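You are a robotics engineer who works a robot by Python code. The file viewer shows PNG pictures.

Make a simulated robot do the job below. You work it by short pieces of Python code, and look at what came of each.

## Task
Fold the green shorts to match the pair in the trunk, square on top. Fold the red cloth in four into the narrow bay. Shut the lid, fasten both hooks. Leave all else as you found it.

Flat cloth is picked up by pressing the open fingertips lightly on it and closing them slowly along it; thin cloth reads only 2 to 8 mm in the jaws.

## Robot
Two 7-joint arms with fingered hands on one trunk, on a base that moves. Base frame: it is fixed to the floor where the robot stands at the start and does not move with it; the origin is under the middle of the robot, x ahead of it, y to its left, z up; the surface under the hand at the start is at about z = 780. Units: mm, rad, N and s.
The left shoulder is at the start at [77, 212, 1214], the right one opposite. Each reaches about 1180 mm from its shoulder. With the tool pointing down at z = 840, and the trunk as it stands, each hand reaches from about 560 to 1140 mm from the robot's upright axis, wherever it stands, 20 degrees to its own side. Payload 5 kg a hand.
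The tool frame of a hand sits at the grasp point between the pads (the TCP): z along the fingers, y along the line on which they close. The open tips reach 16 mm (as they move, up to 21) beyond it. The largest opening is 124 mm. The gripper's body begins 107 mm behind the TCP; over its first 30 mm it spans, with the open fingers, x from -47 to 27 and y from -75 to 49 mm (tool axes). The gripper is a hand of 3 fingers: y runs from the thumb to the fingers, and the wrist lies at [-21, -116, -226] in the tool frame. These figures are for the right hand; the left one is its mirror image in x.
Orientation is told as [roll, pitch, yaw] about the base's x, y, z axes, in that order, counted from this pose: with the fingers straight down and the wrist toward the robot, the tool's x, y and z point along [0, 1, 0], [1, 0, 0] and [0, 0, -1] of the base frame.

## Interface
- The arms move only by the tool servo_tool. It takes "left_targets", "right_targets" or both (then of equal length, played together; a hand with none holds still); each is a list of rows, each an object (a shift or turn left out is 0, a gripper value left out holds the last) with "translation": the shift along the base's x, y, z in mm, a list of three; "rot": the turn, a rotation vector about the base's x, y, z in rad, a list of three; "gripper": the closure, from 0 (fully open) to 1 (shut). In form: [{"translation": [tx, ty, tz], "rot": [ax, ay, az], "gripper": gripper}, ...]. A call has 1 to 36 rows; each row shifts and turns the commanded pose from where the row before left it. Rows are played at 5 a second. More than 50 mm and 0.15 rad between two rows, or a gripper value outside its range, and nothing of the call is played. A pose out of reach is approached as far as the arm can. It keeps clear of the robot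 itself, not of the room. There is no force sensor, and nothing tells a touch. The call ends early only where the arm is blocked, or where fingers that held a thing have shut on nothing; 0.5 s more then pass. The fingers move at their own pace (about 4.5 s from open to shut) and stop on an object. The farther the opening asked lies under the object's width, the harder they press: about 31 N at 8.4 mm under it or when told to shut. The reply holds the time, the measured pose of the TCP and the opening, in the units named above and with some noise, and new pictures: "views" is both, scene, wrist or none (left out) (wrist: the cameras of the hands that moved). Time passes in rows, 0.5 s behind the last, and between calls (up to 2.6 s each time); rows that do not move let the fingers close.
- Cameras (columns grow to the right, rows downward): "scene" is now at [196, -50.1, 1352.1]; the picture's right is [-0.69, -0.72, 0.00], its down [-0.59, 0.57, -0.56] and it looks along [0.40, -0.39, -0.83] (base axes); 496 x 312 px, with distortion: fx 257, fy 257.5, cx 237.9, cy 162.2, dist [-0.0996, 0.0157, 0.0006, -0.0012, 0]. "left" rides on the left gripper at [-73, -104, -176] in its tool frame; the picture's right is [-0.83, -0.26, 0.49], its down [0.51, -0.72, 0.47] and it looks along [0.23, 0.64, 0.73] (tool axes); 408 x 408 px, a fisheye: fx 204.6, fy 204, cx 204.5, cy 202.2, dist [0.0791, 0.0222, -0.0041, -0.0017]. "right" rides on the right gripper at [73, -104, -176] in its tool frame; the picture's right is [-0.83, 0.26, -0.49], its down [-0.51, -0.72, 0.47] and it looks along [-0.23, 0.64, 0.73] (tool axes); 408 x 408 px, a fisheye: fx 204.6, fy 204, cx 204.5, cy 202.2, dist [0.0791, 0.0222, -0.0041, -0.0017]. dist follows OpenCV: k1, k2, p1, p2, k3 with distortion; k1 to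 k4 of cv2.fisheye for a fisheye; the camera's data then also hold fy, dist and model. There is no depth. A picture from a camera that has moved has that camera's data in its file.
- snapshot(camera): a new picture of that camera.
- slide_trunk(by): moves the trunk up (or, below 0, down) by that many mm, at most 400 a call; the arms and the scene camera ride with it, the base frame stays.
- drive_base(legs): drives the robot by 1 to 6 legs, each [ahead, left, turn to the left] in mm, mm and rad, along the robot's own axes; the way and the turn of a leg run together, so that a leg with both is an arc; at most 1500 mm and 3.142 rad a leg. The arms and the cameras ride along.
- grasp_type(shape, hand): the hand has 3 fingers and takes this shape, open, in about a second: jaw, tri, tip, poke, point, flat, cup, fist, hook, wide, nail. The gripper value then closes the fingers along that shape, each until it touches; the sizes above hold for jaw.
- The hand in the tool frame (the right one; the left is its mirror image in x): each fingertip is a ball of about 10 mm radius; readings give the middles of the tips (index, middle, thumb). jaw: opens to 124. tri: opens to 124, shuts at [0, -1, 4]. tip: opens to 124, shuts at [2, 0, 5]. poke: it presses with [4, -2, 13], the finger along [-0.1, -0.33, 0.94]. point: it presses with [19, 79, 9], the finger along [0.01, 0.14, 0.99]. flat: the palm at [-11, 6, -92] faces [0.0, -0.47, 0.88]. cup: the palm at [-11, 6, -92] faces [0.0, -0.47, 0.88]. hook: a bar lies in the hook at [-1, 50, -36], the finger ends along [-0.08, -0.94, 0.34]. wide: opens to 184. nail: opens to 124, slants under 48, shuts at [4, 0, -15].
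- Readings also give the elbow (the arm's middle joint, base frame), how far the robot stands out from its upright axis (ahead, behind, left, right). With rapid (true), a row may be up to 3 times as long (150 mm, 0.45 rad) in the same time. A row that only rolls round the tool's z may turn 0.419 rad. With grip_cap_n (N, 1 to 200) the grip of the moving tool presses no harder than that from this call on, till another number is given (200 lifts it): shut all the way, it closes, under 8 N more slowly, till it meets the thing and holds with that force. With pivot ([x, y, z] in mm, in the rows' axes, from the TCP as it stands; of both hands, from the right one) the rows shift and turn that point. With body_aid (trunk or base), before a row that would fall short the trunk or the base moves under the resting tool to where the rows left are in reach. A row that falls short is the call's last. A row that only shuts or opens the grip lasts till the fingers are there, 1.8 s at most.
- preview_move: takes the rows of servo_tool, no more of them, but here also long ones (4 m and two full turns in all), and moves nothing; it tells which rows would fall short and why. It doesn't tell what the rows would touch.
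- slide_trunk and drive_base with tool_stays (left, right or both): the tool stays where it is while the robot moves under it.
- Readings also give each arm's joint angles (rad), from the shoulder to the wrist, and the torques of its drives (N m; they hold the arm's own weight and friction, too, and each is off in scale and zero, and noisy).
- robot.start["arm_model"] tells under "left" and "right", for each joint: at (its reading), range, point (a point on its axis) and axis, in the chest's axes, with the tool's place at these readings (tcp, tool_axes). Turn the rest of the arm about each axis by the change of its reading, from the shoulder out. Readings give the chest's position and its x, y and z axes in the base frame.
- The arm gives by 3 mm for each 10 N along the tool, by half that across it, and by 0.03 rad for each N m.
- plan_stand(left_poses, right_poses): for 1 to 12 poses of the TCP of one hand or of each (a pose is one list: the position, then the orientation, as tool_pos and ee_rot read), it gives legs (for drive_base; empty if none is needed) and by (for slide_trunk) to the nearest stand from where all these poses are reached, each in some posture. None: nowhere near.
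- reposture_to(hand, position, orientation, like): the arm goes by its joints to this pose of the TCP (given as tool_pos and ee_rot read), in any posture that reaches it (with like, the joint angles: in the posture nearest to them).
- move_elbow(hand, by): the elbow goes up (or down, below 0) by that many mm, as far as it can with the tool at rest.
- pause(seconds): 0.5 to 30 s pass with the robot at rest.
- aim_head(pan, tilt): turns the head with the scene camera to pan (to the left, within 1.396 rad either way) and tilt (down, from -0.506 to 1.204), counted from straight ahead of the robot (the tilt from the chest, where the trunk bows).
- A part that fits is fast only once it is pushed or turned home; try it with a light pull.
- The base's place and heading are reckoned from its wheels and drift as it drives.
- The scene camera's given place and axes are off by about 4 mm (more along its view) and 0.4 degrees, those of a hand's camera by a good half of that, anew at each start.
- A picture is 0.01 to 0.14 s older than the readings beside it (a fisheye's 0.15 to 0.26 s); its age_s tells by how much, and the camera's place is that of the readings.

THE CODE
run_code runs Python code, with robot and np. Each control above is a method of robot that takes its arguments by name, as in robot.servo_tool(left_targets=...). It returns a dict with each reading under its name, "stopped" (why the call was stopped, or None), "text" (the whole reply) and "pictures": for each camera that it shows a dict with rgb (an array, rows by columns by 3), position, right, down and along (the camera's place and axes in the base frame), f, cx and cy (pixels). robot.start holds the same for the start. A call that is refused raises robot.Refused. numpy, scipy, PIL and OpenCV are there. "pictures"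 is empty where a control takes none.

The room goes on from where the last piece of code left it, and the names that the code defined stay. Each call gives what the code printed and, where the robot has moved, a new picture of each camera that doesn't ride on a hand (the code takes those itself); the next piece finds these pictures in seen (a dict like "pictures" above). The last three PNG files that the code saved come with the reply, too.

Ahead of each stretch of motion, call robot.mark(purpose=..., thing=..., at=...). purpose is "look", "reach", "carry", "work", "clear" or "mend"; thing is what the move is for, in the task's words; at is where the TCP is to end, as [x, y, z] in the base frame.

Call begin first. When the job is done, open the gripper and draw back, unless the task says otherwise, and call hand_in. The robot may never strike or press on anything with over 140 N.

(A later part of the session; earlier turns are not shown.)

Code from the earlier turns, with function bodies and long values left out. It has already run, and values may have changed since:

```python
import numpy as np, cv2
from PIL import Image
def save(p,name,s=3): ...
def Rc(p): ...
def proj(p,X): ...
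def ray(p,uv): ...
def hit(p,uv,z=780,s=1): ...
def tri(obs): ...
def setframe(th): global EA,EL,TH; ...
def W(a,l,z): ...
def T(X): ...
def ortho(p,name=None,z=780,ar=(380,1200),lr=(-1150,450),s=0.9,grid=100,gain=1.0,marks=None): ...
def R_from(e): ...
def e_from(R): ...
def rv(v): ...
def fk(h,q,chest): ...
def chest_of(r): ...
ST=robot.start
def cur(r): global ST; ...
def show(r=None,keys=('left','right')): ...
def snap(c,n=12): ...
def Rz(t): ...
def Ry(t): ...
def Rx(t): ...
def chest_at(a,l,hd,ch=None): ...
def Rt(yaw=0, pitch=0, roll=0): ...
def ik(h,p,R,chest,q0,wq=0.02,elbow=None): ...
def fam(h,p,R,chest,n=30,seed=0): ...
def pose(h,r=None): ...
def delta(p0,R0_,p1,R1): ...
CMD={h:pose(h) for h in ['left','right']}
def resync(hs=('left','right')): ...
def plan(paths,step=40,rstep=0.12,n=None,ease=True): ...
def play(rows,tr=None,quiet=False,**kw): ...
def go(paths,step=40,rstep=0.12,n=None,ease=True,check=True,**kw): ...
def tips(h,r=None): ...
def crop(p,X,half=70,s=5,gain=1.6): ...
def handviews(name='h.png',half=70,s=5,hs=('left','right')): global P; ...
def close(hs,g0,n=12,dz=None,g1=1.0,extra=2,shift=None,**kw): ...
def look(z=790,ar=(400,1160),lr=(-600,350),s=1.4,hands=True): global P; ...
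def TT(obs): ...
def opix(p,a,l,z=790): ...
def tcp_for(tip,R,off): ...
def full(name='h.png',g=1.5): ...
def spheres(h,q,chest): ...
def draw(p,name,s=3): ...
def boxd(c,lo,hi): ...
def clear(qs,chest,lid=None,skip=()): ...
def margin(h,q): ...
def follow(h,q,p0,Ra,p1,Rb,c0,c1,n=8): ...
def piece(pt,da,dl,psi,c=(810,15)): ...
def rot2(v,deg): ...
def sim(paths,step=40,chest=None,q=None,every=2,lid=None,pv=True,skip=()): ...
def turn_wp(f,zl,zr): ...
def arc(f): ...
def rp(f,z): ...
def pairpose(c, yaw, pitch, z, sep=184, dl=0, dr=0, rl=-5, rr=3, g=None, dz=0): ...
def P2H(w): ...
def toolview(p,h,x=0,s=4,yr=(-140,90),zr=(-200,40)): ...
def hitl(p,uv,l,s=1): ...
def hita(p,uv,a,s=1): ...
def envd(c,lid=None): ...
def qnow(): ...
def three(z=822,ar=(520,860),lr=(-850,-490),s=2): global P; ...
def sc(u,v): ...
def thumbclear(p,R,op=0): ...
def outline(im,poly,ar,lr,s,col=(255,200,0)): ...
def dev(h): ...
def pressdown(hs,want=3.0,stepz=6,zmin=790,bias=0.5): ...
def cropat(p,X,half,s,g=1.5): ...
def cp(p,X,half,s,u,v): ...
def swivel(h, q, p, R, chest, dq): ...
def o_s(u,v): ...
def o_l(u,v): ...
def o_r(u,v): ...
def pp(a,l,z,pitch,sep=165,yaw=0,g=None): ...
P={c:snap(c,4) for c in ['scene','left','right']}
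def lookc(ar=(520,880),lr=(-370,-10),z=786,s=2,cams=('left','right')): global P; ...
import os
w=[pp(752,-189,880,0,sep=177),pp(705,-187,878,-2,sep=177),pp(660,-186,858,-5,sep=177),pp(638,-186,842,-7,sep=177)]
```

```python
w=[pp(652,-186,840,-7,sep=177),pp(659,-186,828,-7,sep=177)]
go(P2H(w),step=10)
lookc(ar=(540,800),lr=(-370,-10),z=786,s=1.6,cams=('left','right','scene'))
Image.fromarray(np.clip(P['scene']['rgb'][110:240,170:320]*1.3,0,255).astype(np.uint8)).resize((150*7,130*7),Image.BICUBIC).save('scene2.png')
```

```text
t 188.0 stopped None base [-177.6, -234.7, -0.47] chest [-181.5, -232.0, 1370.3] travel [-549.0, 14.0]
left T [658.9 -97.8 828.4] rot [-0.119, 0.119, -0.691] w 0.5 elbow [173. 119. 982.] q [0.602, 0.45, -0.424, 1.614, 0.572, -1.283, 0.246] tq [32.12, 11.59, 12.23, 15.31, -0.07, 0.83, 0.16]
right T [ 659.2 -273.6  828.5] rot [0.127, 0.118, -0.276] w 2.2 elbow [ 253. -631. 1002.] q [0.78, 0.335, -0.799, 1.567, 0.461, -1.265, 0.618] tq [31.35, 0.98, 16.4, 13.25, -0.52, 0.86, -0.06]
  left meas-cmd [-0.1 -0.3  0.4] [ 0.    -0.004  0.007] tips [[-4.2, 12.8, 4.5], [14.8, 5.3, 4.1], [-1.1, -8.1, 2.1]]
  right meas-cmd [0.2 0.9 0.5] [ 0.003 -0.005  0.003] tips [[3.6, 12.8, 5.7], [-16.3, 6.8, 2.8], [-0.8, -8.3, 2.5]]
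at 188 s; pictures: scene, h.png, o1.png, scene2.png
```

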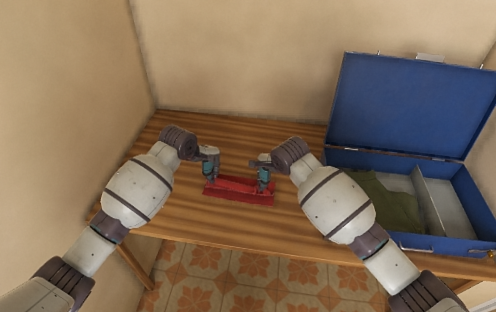

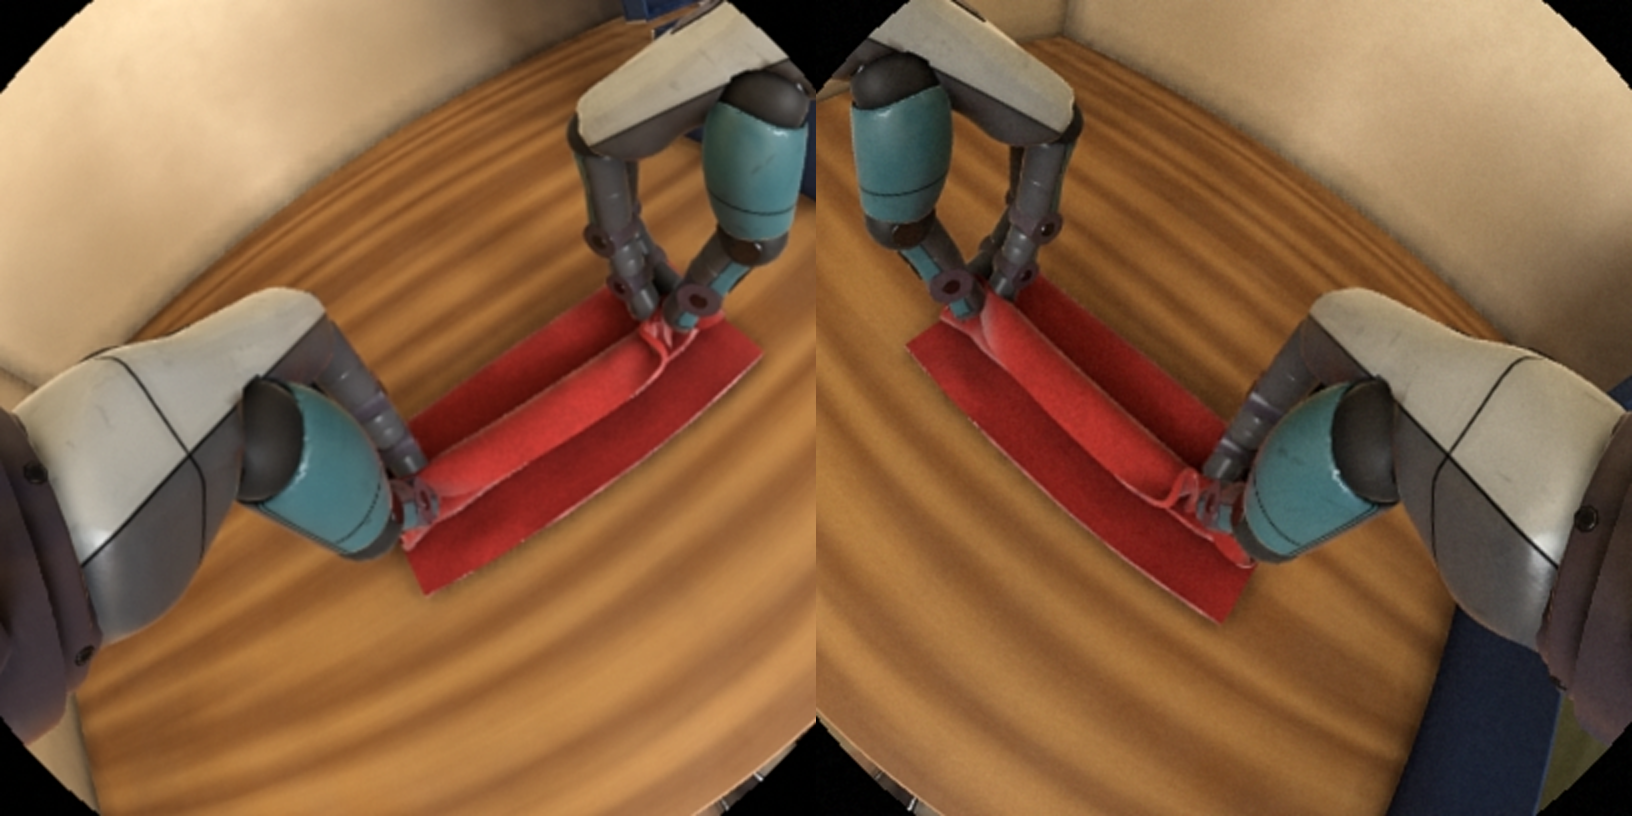

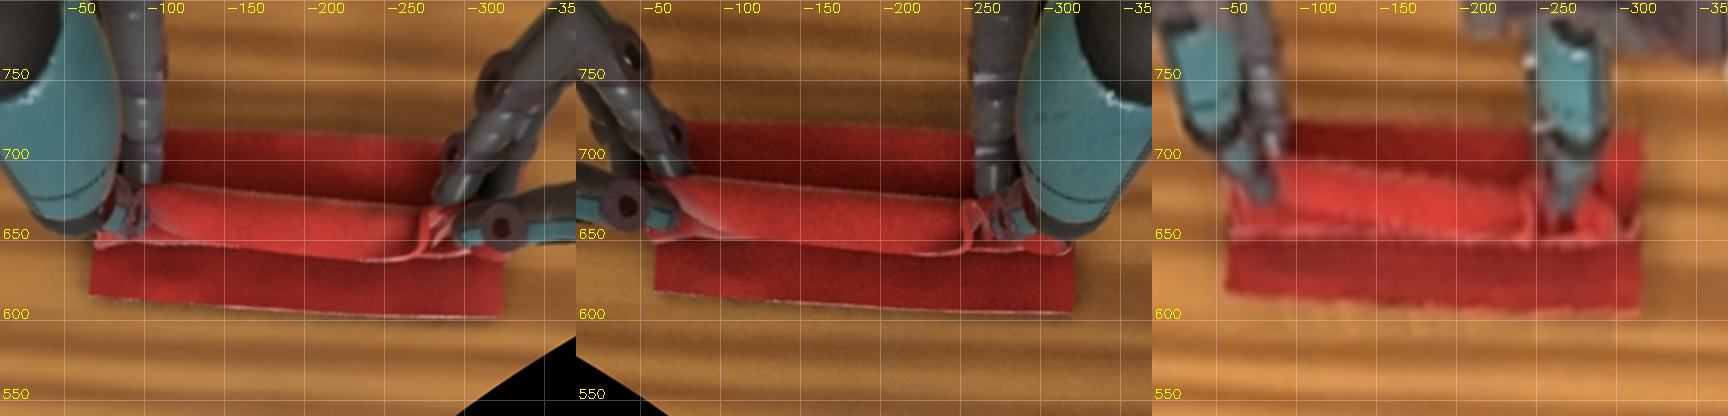

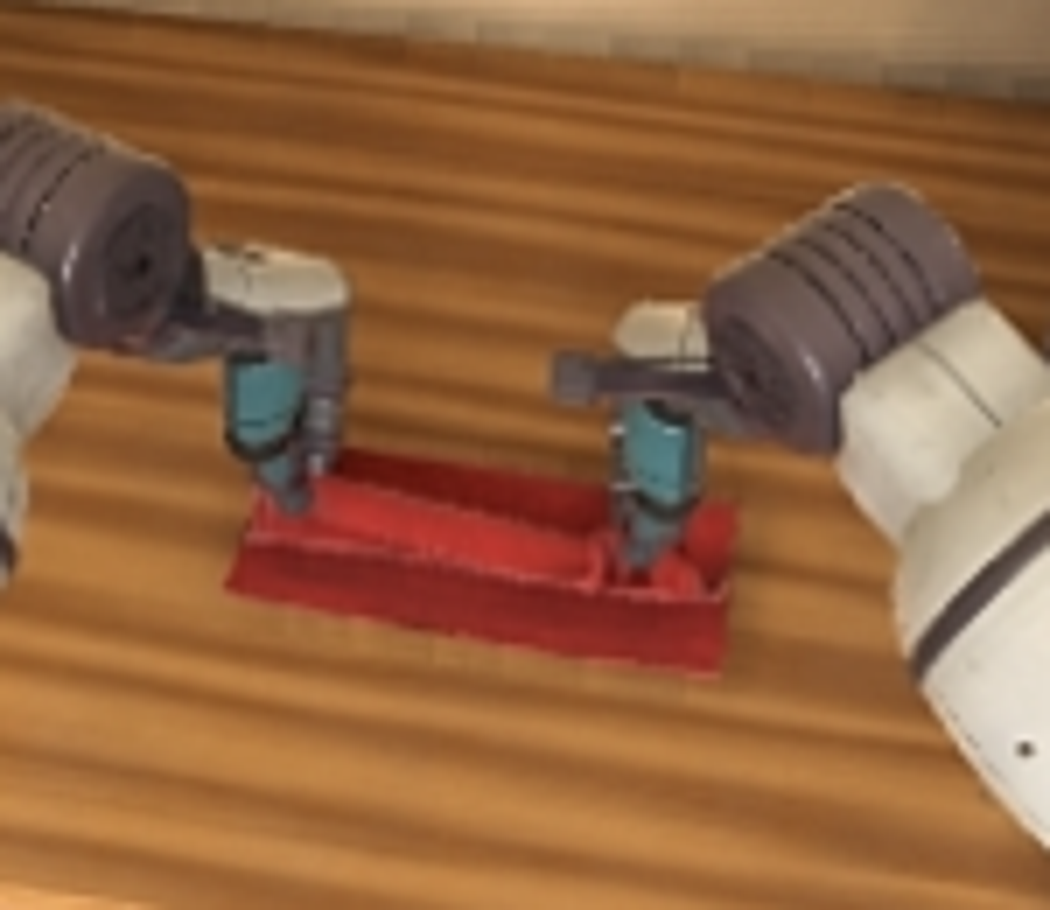

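```python
robot.mark(purpose='mend',thing='red cloth: first fold lies off the middle',at=[float(x) for x in W(690,-186,848)])
w=[pp(672,-186,850,-5,sep=177),pp(708,-187,872,-3,sep=177),pp(748,-188,875,0,sep=177),pp(720,-187,868,-3,sep=177),pp(692,-186,848,-6,sep=177)]
go(P2H(w),step=20)
lookc(ar=(540,800),lr=(-370,-10),z=786,s=1.6,cams=('left','right','scene'))
Image.fromarray(np.clip(P['scene']['rgb'][110:240,170:320]*1.3,0,255).astype(np.uint8)).resize((150*7,130*7),Image.BICUBIC).save('scene2.png')
```

```text
t 190.5 stopped None base [-177.6, -234.7, -0.47] chest [-181.4, -232.1, 1370.0] travel [-549.0, 14.0]
left T [691.4 -97.9 847.5] rot [-0.122, 0.106, -0.693] w 0.5 elbow [201. 110. 993.] q [0.668, 0.429, -0.424, 1.552, 0.586, -1.286, 0.22] tq [34.91, 10.98, 12.75, 14.63, 0.29, 0.8, 0.08]
right T [ 691.5 -273.4  848.2] rot [0.127, 0.103, -0.283] w 2.2 elbow [ 274. -621. 1014.] q [0.834, 0.311, -0.787, 1.51, 0.478, -1.26, 0.595] tq [34.07, -0.06, 16.37, 13.15, -0.3, 0.79, -0.13]
  left meas-cmd [-0.6 -0.4 -0.5] [0.001 0.001 0.005] tips [[-4.2, 12.8, 4.5], [14.8, 5.3, 4.1], [-1.1, -8.1, 2.1]]
  right meas-cmd [-0.5  1.1  0.2] [ 0.004 -0.003 -0.004] tips [[3.6, 12.8, 5.7], [-16.3, 6.8, 2.8], [-0.8, -8.3, 2.5]]
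at 191 s; pictures: scene, h.png, o1.png, scene2.png
```

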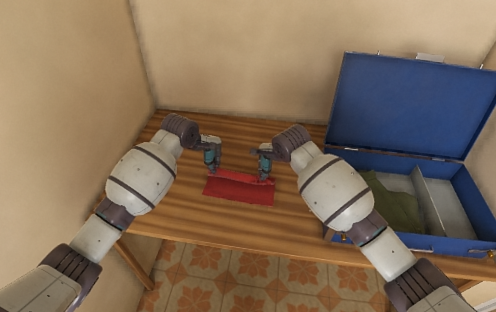

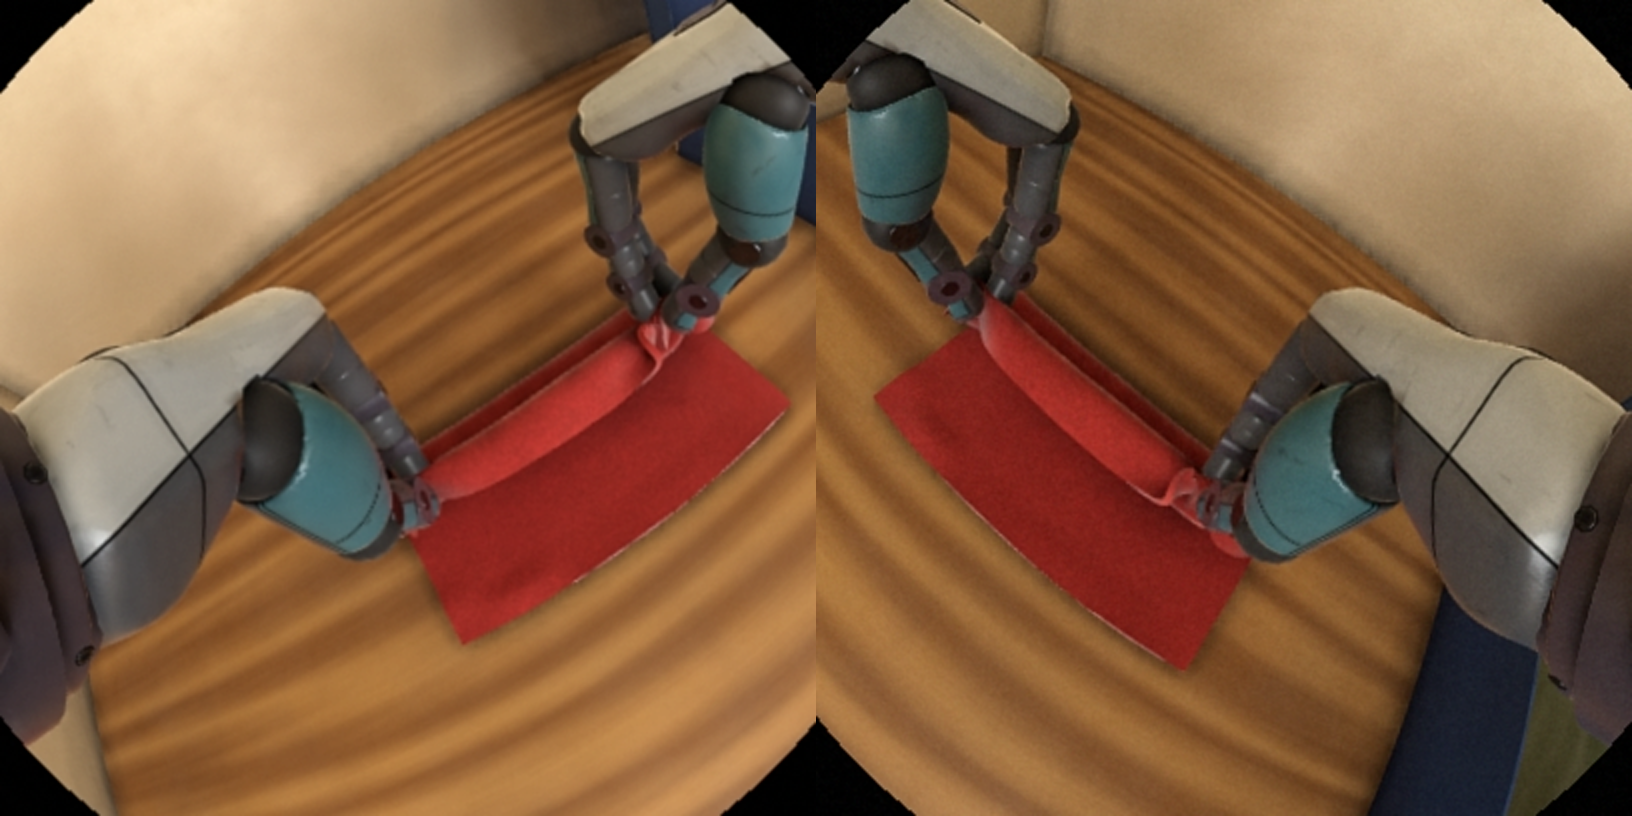

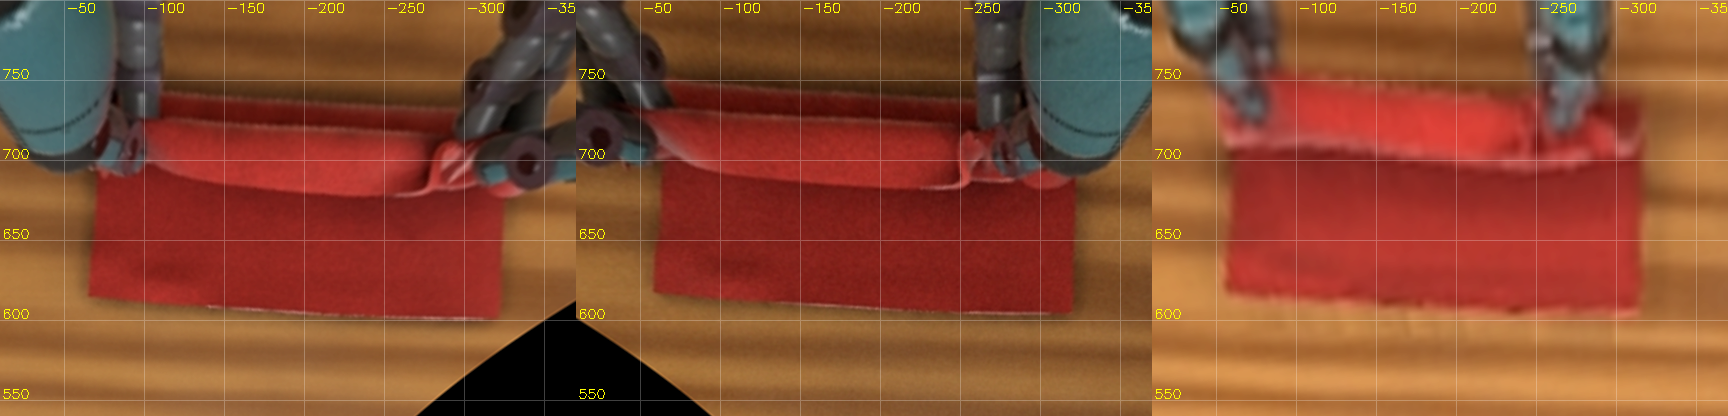

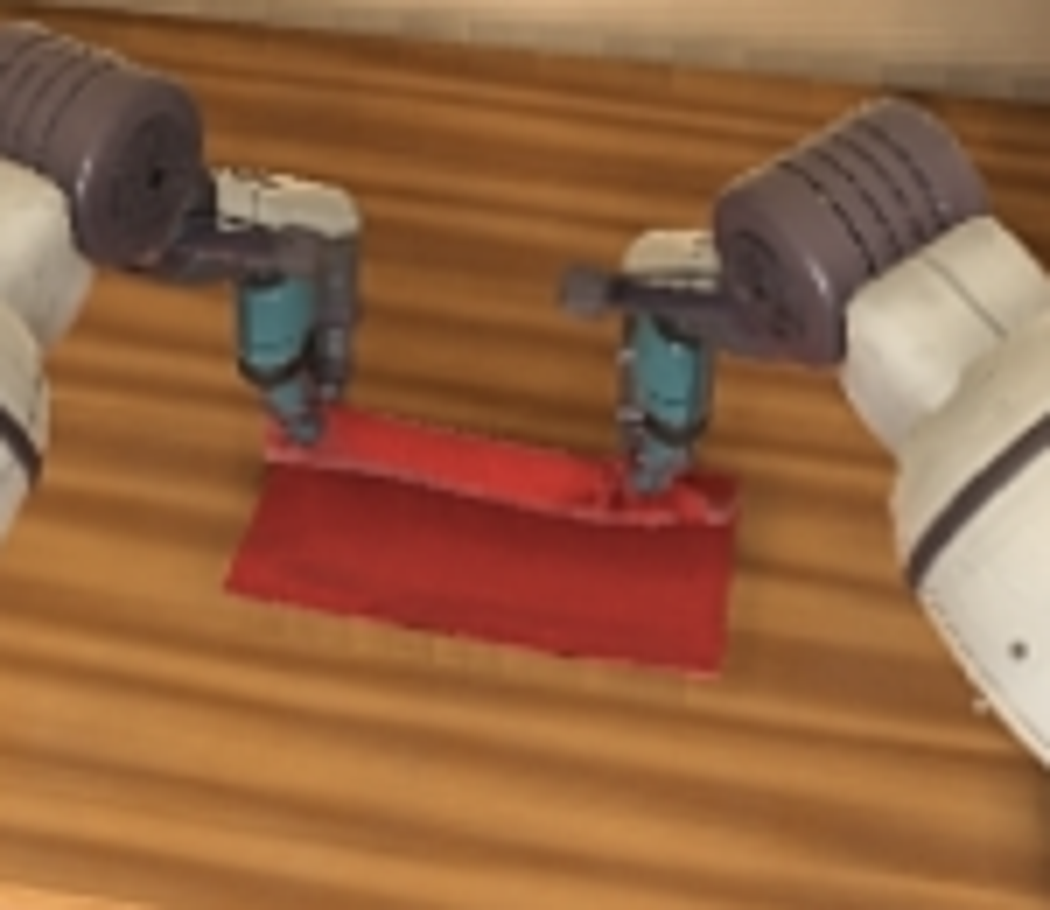

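```python
show()
assert abs(T(CMD['left'][0])[0]-692)<3
robot.mark(purpose='work',thing='red cloth: first fold',at=[float(x) for x in W(645,-186,814)])
w=[pp(666,-186,832,-8,sep=177),pp(645,-186,815,-10,sep=177)]
go(P2H(w),step=15)
lookc(ar=(540,800),lr=(-370,-10),z=786,s=1.6,cams=('left','right','scene'))
Image.fromarray(np.clip(P['scene']['rgb'][110:240,170:320]*1.3,0,255).astype(np.uint8)).resize((150*7,130*7),Image.BICUBIC).save('scene2.png')
```

```text
t 190.5 stopped None base [-177.6, -234.7, -0.47] chest [-181.4, -232.1, 1370.0] travel [-549.0, 14.0]
left T [691.4 -97.9 847.5] rot [-0.122, 0.106, -0.693] w 0.5 elbow [201. 110. 993.] q [0.668, 0.429, -0.424, 1.552, 0.586, -1.286, 0.22] tq [34.91, 10.98, 12.75, 14.63, 0.29, 0.8, 0.08]
right T [ 691.5 -273.4  848.2] rot [0.127, 0.103, -0.283] w 2.2 elbow [ 274. -621. 1014.] q [0.834, 0.311, -0.787, 1.51, 0.478, -1.26, 0.595] tq [34.07, -0.06, 16.37, 13.15, -0.3, 0.79, -0.13]
t 192.0 stopped None base [-177.6, -234.7, -0.47] chest [-181.8, -231.8, 1370.1] travel [-549.0, 14.0]
left T [644.2 -97.6 815.3] rot [-0.124, 0.176, -0.694] w 0.5 elbow [171. 118. 980.] q [0.597, 0.45, -0.429, 1.606, 0.586, -1.321, 0.248] tq [32.76, 11.3, 12.17, 15.43, 0.26, 0.52, 0.07]
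right T [ 644.9 -273.   816. ] rot [0.124, 0.171, -0.283] w 2.2 elbow [ 251. -628.  998.] q [0.771, 0.326, -0.801, 1.56, 0.473, -1.304, 0.621] tq [30.18, 0.2, 14.47, 12.38, -0.39, 0.6, 0.04]
  left meas-cmd [-0.8 -0.1  0.3] [-0.     0.002  0.004] tips [[-4.2, 12.8, 4.5], [15.0, 6.0, 2.8], [-1.1, -8.1, 2.1]]
  right meas-cmd [-0.1  1.5  1. ] [ 0.001 -0.004 -0.004] tips [[3.6, 12.8, 5.7], [-16.1, 7.1, 2.2], [-0.8, -8.3, 2.5]]
at 192 s; pictures: scene, h.png, o1.png, scene2.png
```

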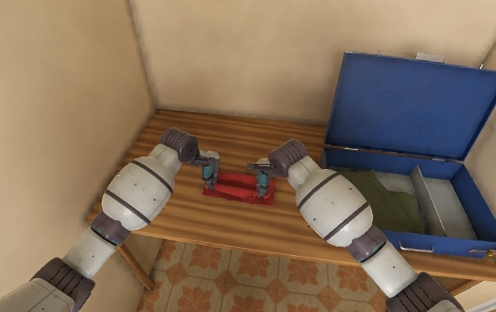

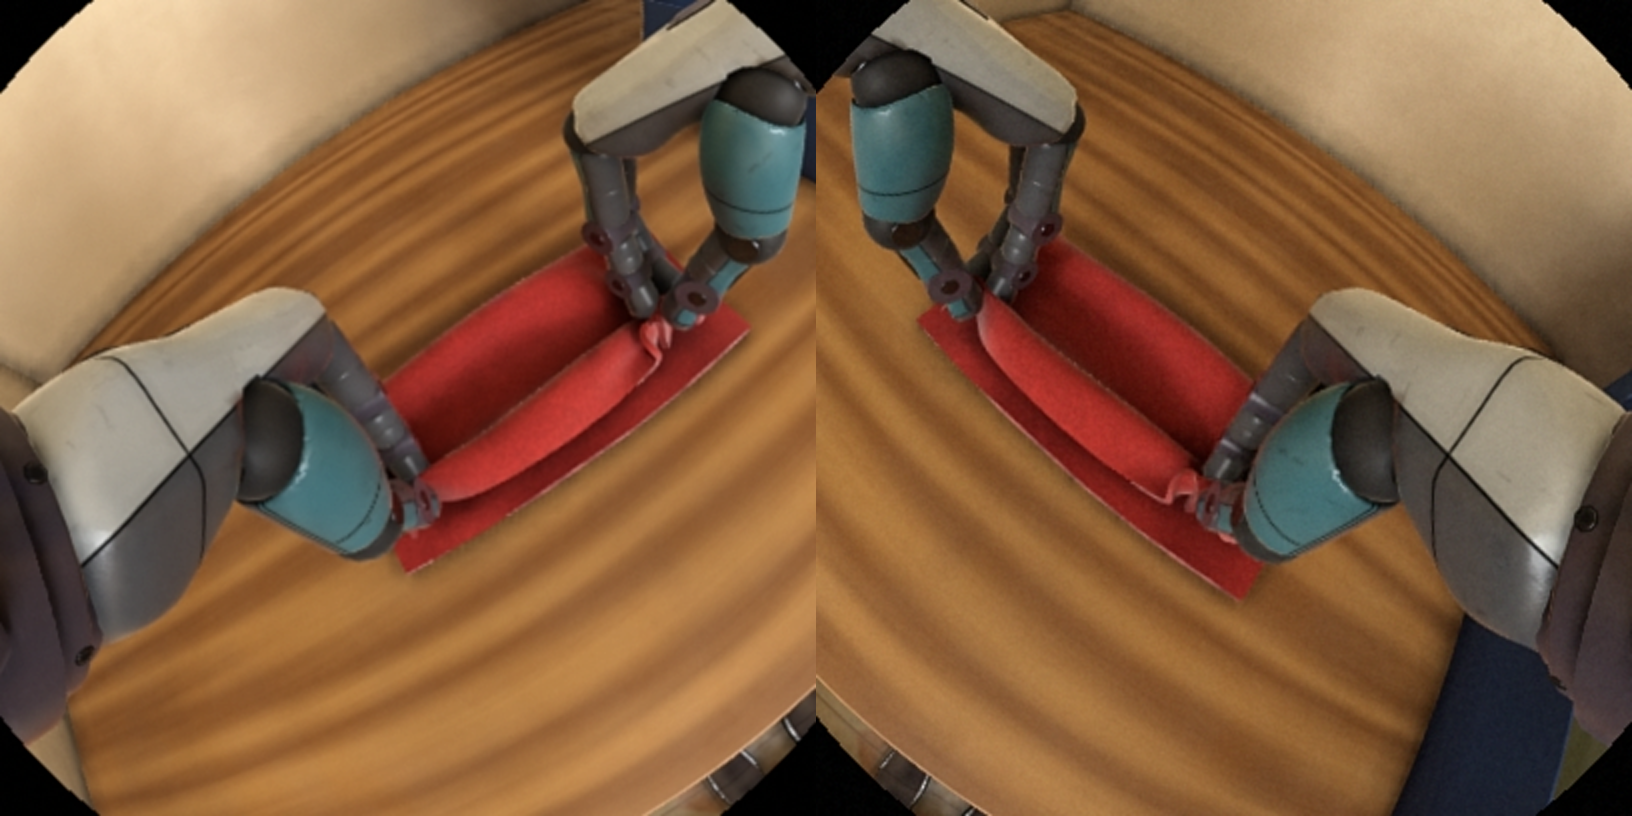

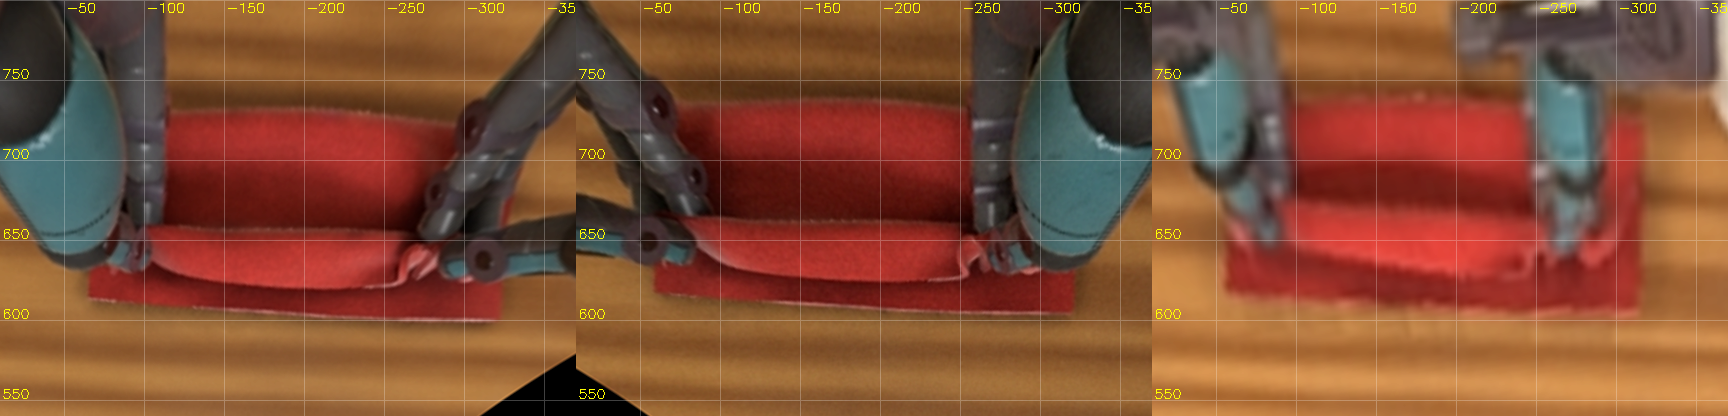

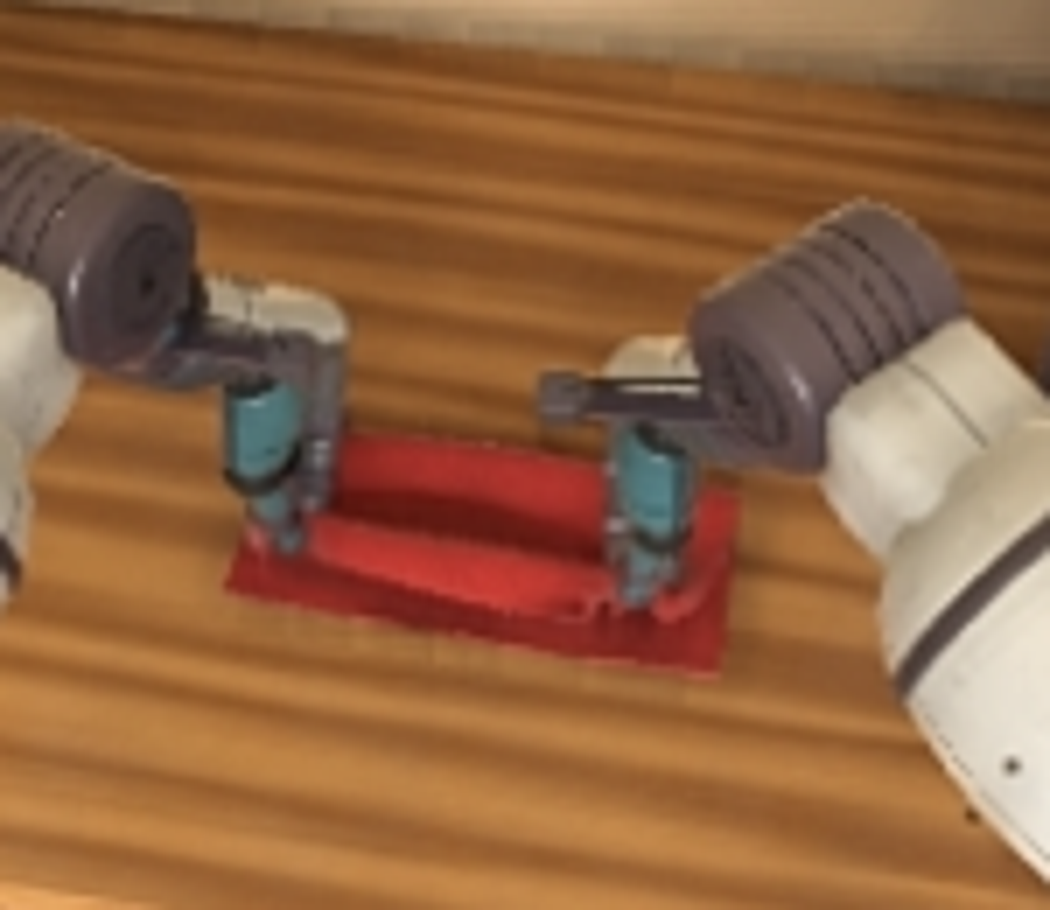

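```python
show()
assert abs(T(CMD['left'][0])[0]-645)<3 and ST['t' if 't' in ST else 'time']<193 if ('t' in ST or 'time' in ST) else True
robot.mark(purpose='clear',thing='red cloth',at=[float(x) for x in W(660,-186,885)])
rows={h:[{'translation':[0,0,-3.0],'gripper':0.85},{'translation':[0,0,-2.0],'gripper':0.7},{'gripper':0.66},{'gripper':0.66}] for h in ['left','right']}
play(rows,quiet=True)
w=[pp(645,-186,840,-8,sep=180),pp(665,-186,890,0,sep=200)]
go(P2H(w),step=25)
lookc(ar=(540,800),lr=(-370,-10),z=786,s=1.6,cams=('left','right','scene'))
Image.fromarray(np.clip(P['scene']['rgb'][110:240,170:320]*1.3,0,255).astype(np.uint8)).resize((150*7,130*7),Image.BICUBIC).save('scene2.png')
```

```text
t 192.0 stopped None base [-177.6, -234.7, -0.47] chest [-181.8, -231.8, 1370.1] travel [-549.0, 14.0]
left T [644.2 -97.6 815.3] rot [-0.124, 0.176, -0.694] w 0.5 elbow [171. 118. 980.] q [0.597, 0.45, -0.429, 1.606, 0.586, -1.321, 0.248] tq [32.76, 11.3, 12.17, 15.43, 0.26, 0.52, 0.07]
right T [ 644.9 -273.   816. ] rot [0.124, 0.171, -0.283] w 2.2 elbow [ 251. -628.  998.] q [0.771, 0.326, -0.801, 1.56, 0.473, -1.304, 0.621] tq [30.18, 0.2, 14.47, 12.38, -0.39, 0.6, 0.04]
t 195.4 stopped None base [-177.6, -234.7, -0.47] chest [-181.7, -231.9, 1370.3] travel [-549.0, 14.0]
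left T [664.4 -86.1 890. ] rot [-0.124, 0.004, -0.691] w 41.9 elbow [164. 138. 987.] q [0.586, 0.49, -0.368, 1.733, 0.588, -1.271, 0.255] tq [32.26, 13.37, 13.96, 14.93, 0.12, 1.05, 0.25]
right T [ 664.7 -284.9  890.7] rot [0.123, 0.0, -0.275] w 42.1 elbow [ 251. -655. 1009.] q [0.782, 0.384, -0.77, 1.705, 0.424, -1.272, 0.644] tq [32.06, 2.9, 16.67, 12.18, -0.57, 0.95, 0.03]
  left meas-cmd [-0.6 -0.1  0. ] [0.001 0.004 0.007] tips [[-9.3, 29.9, 4.6], [14.8, 31.3, 5.7], [0.4, -31.7, 3.4]]
  right meas-cmd [-0.3  1.1  0.7] [ 0.001 -0.     0.004] tips [[8.9, 30.3, 4.1], [-15.8, 29.4, 5.6], [0.2, -32.6, 4.0]]
at 195 s; pictures: scene, h.png, o1.png, scene2.png
```

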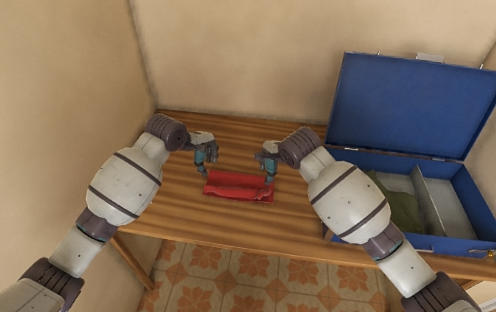

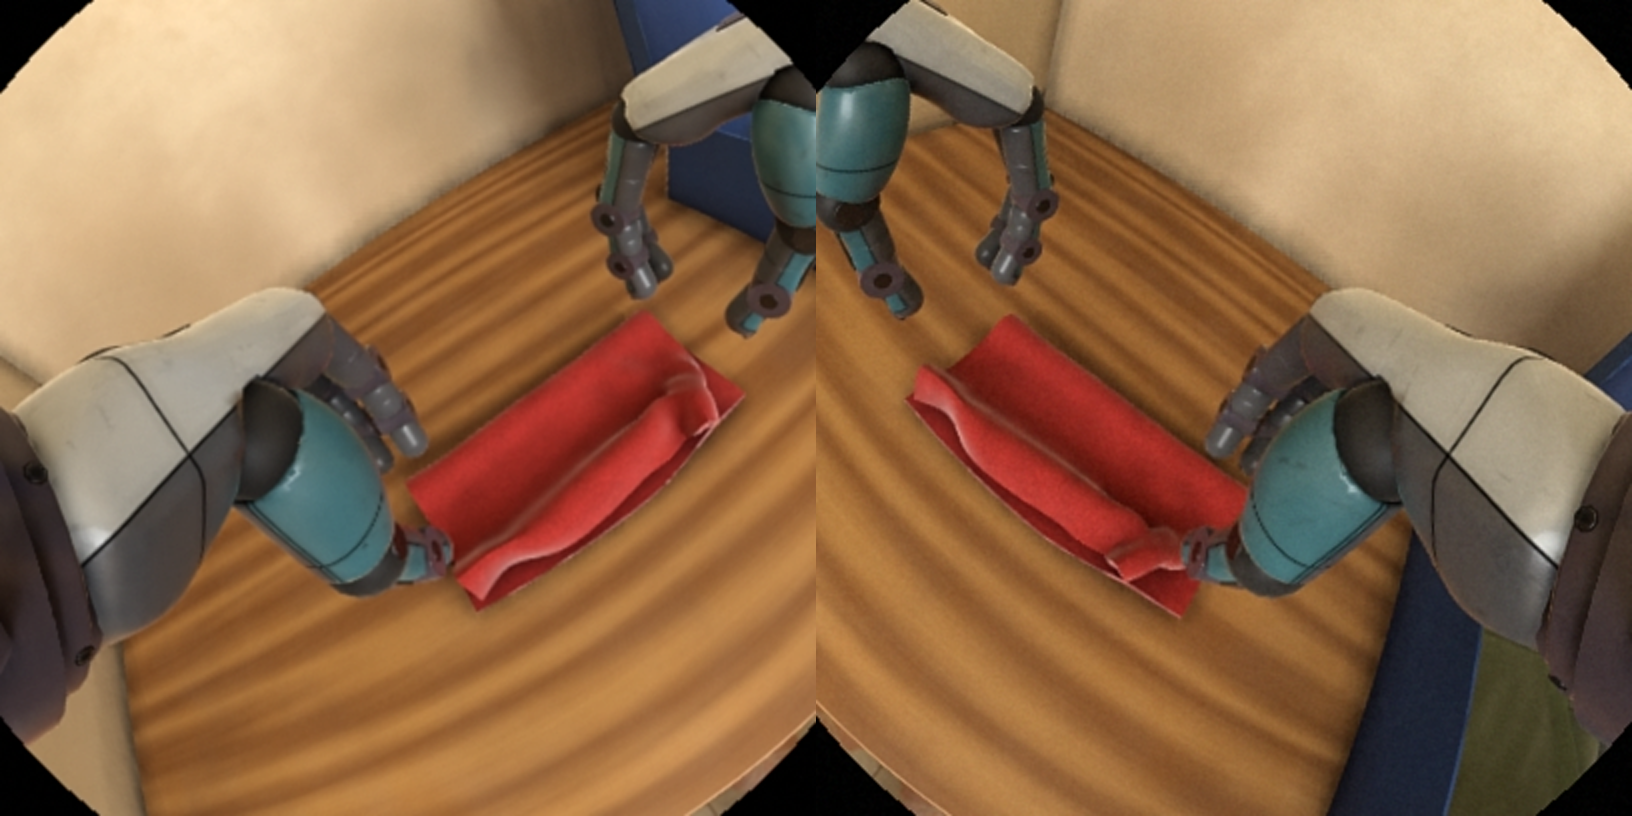

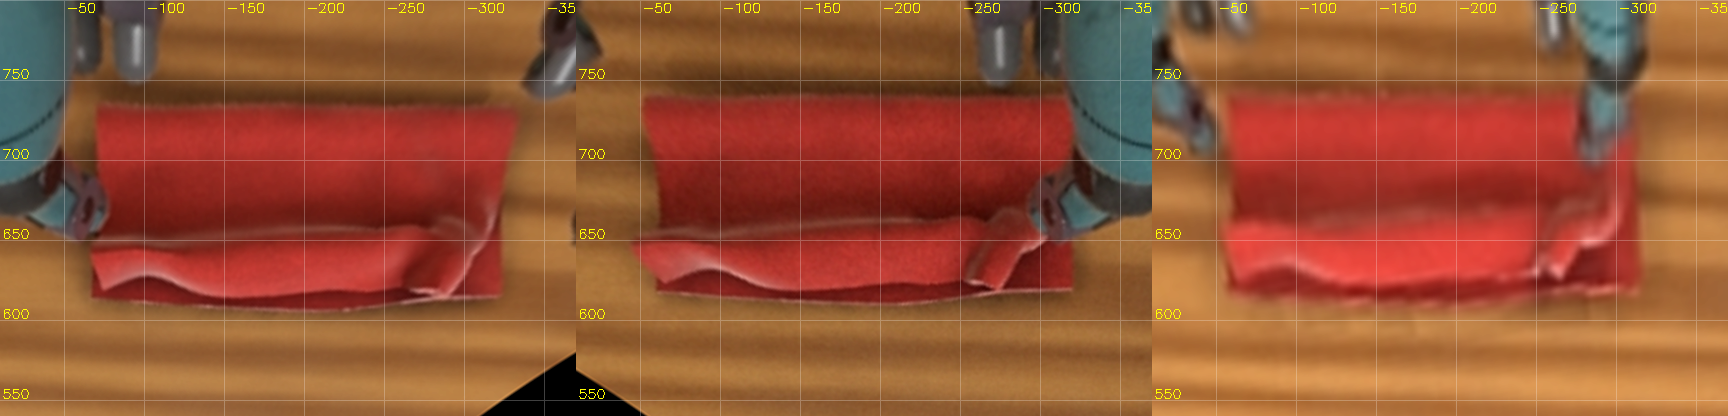

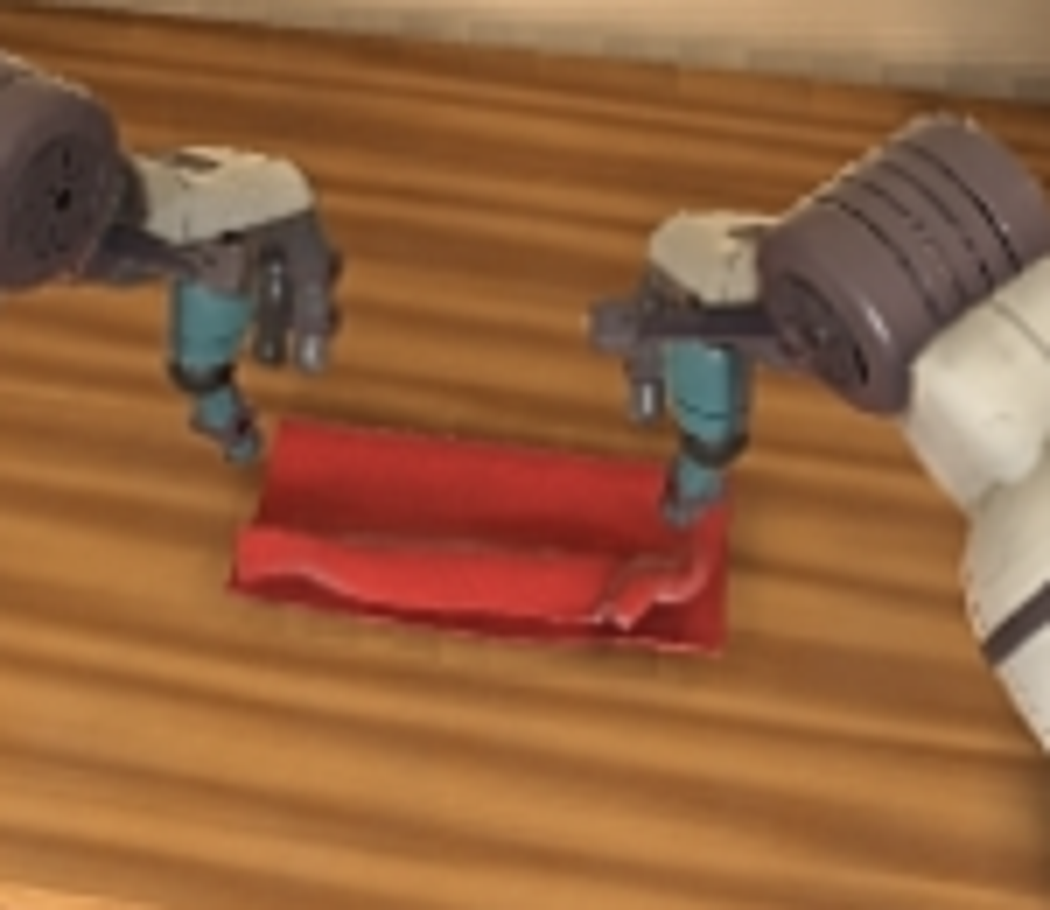

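```python
P={c:snap(c,14) for c in ['scene','left','right']}
def zoom(p,u0,v0,u1,v1,s,g=1.3):
    return np.array(Image.fromarray(np.clip(p['rgb'][v0:v1,u0:u1].astype(float)*g,0,255).astype(np.uint8)).resize(((u1-u0)*s,(v1-v0)*s),Image.LANCZOS))
Image.fromarray(zoom(P['left'],195,145,385,315,7)).save('zl.png')
Image.fromarray(zoom(P['right'],35,145,225,315,7)).save('zr.png')
Image.fromarray(zoom(P['scene'],195,160,285,210,14)).save('zs.png')
```

```text
at 195 s; pictures: zl.png, zr.png, zs.png
```

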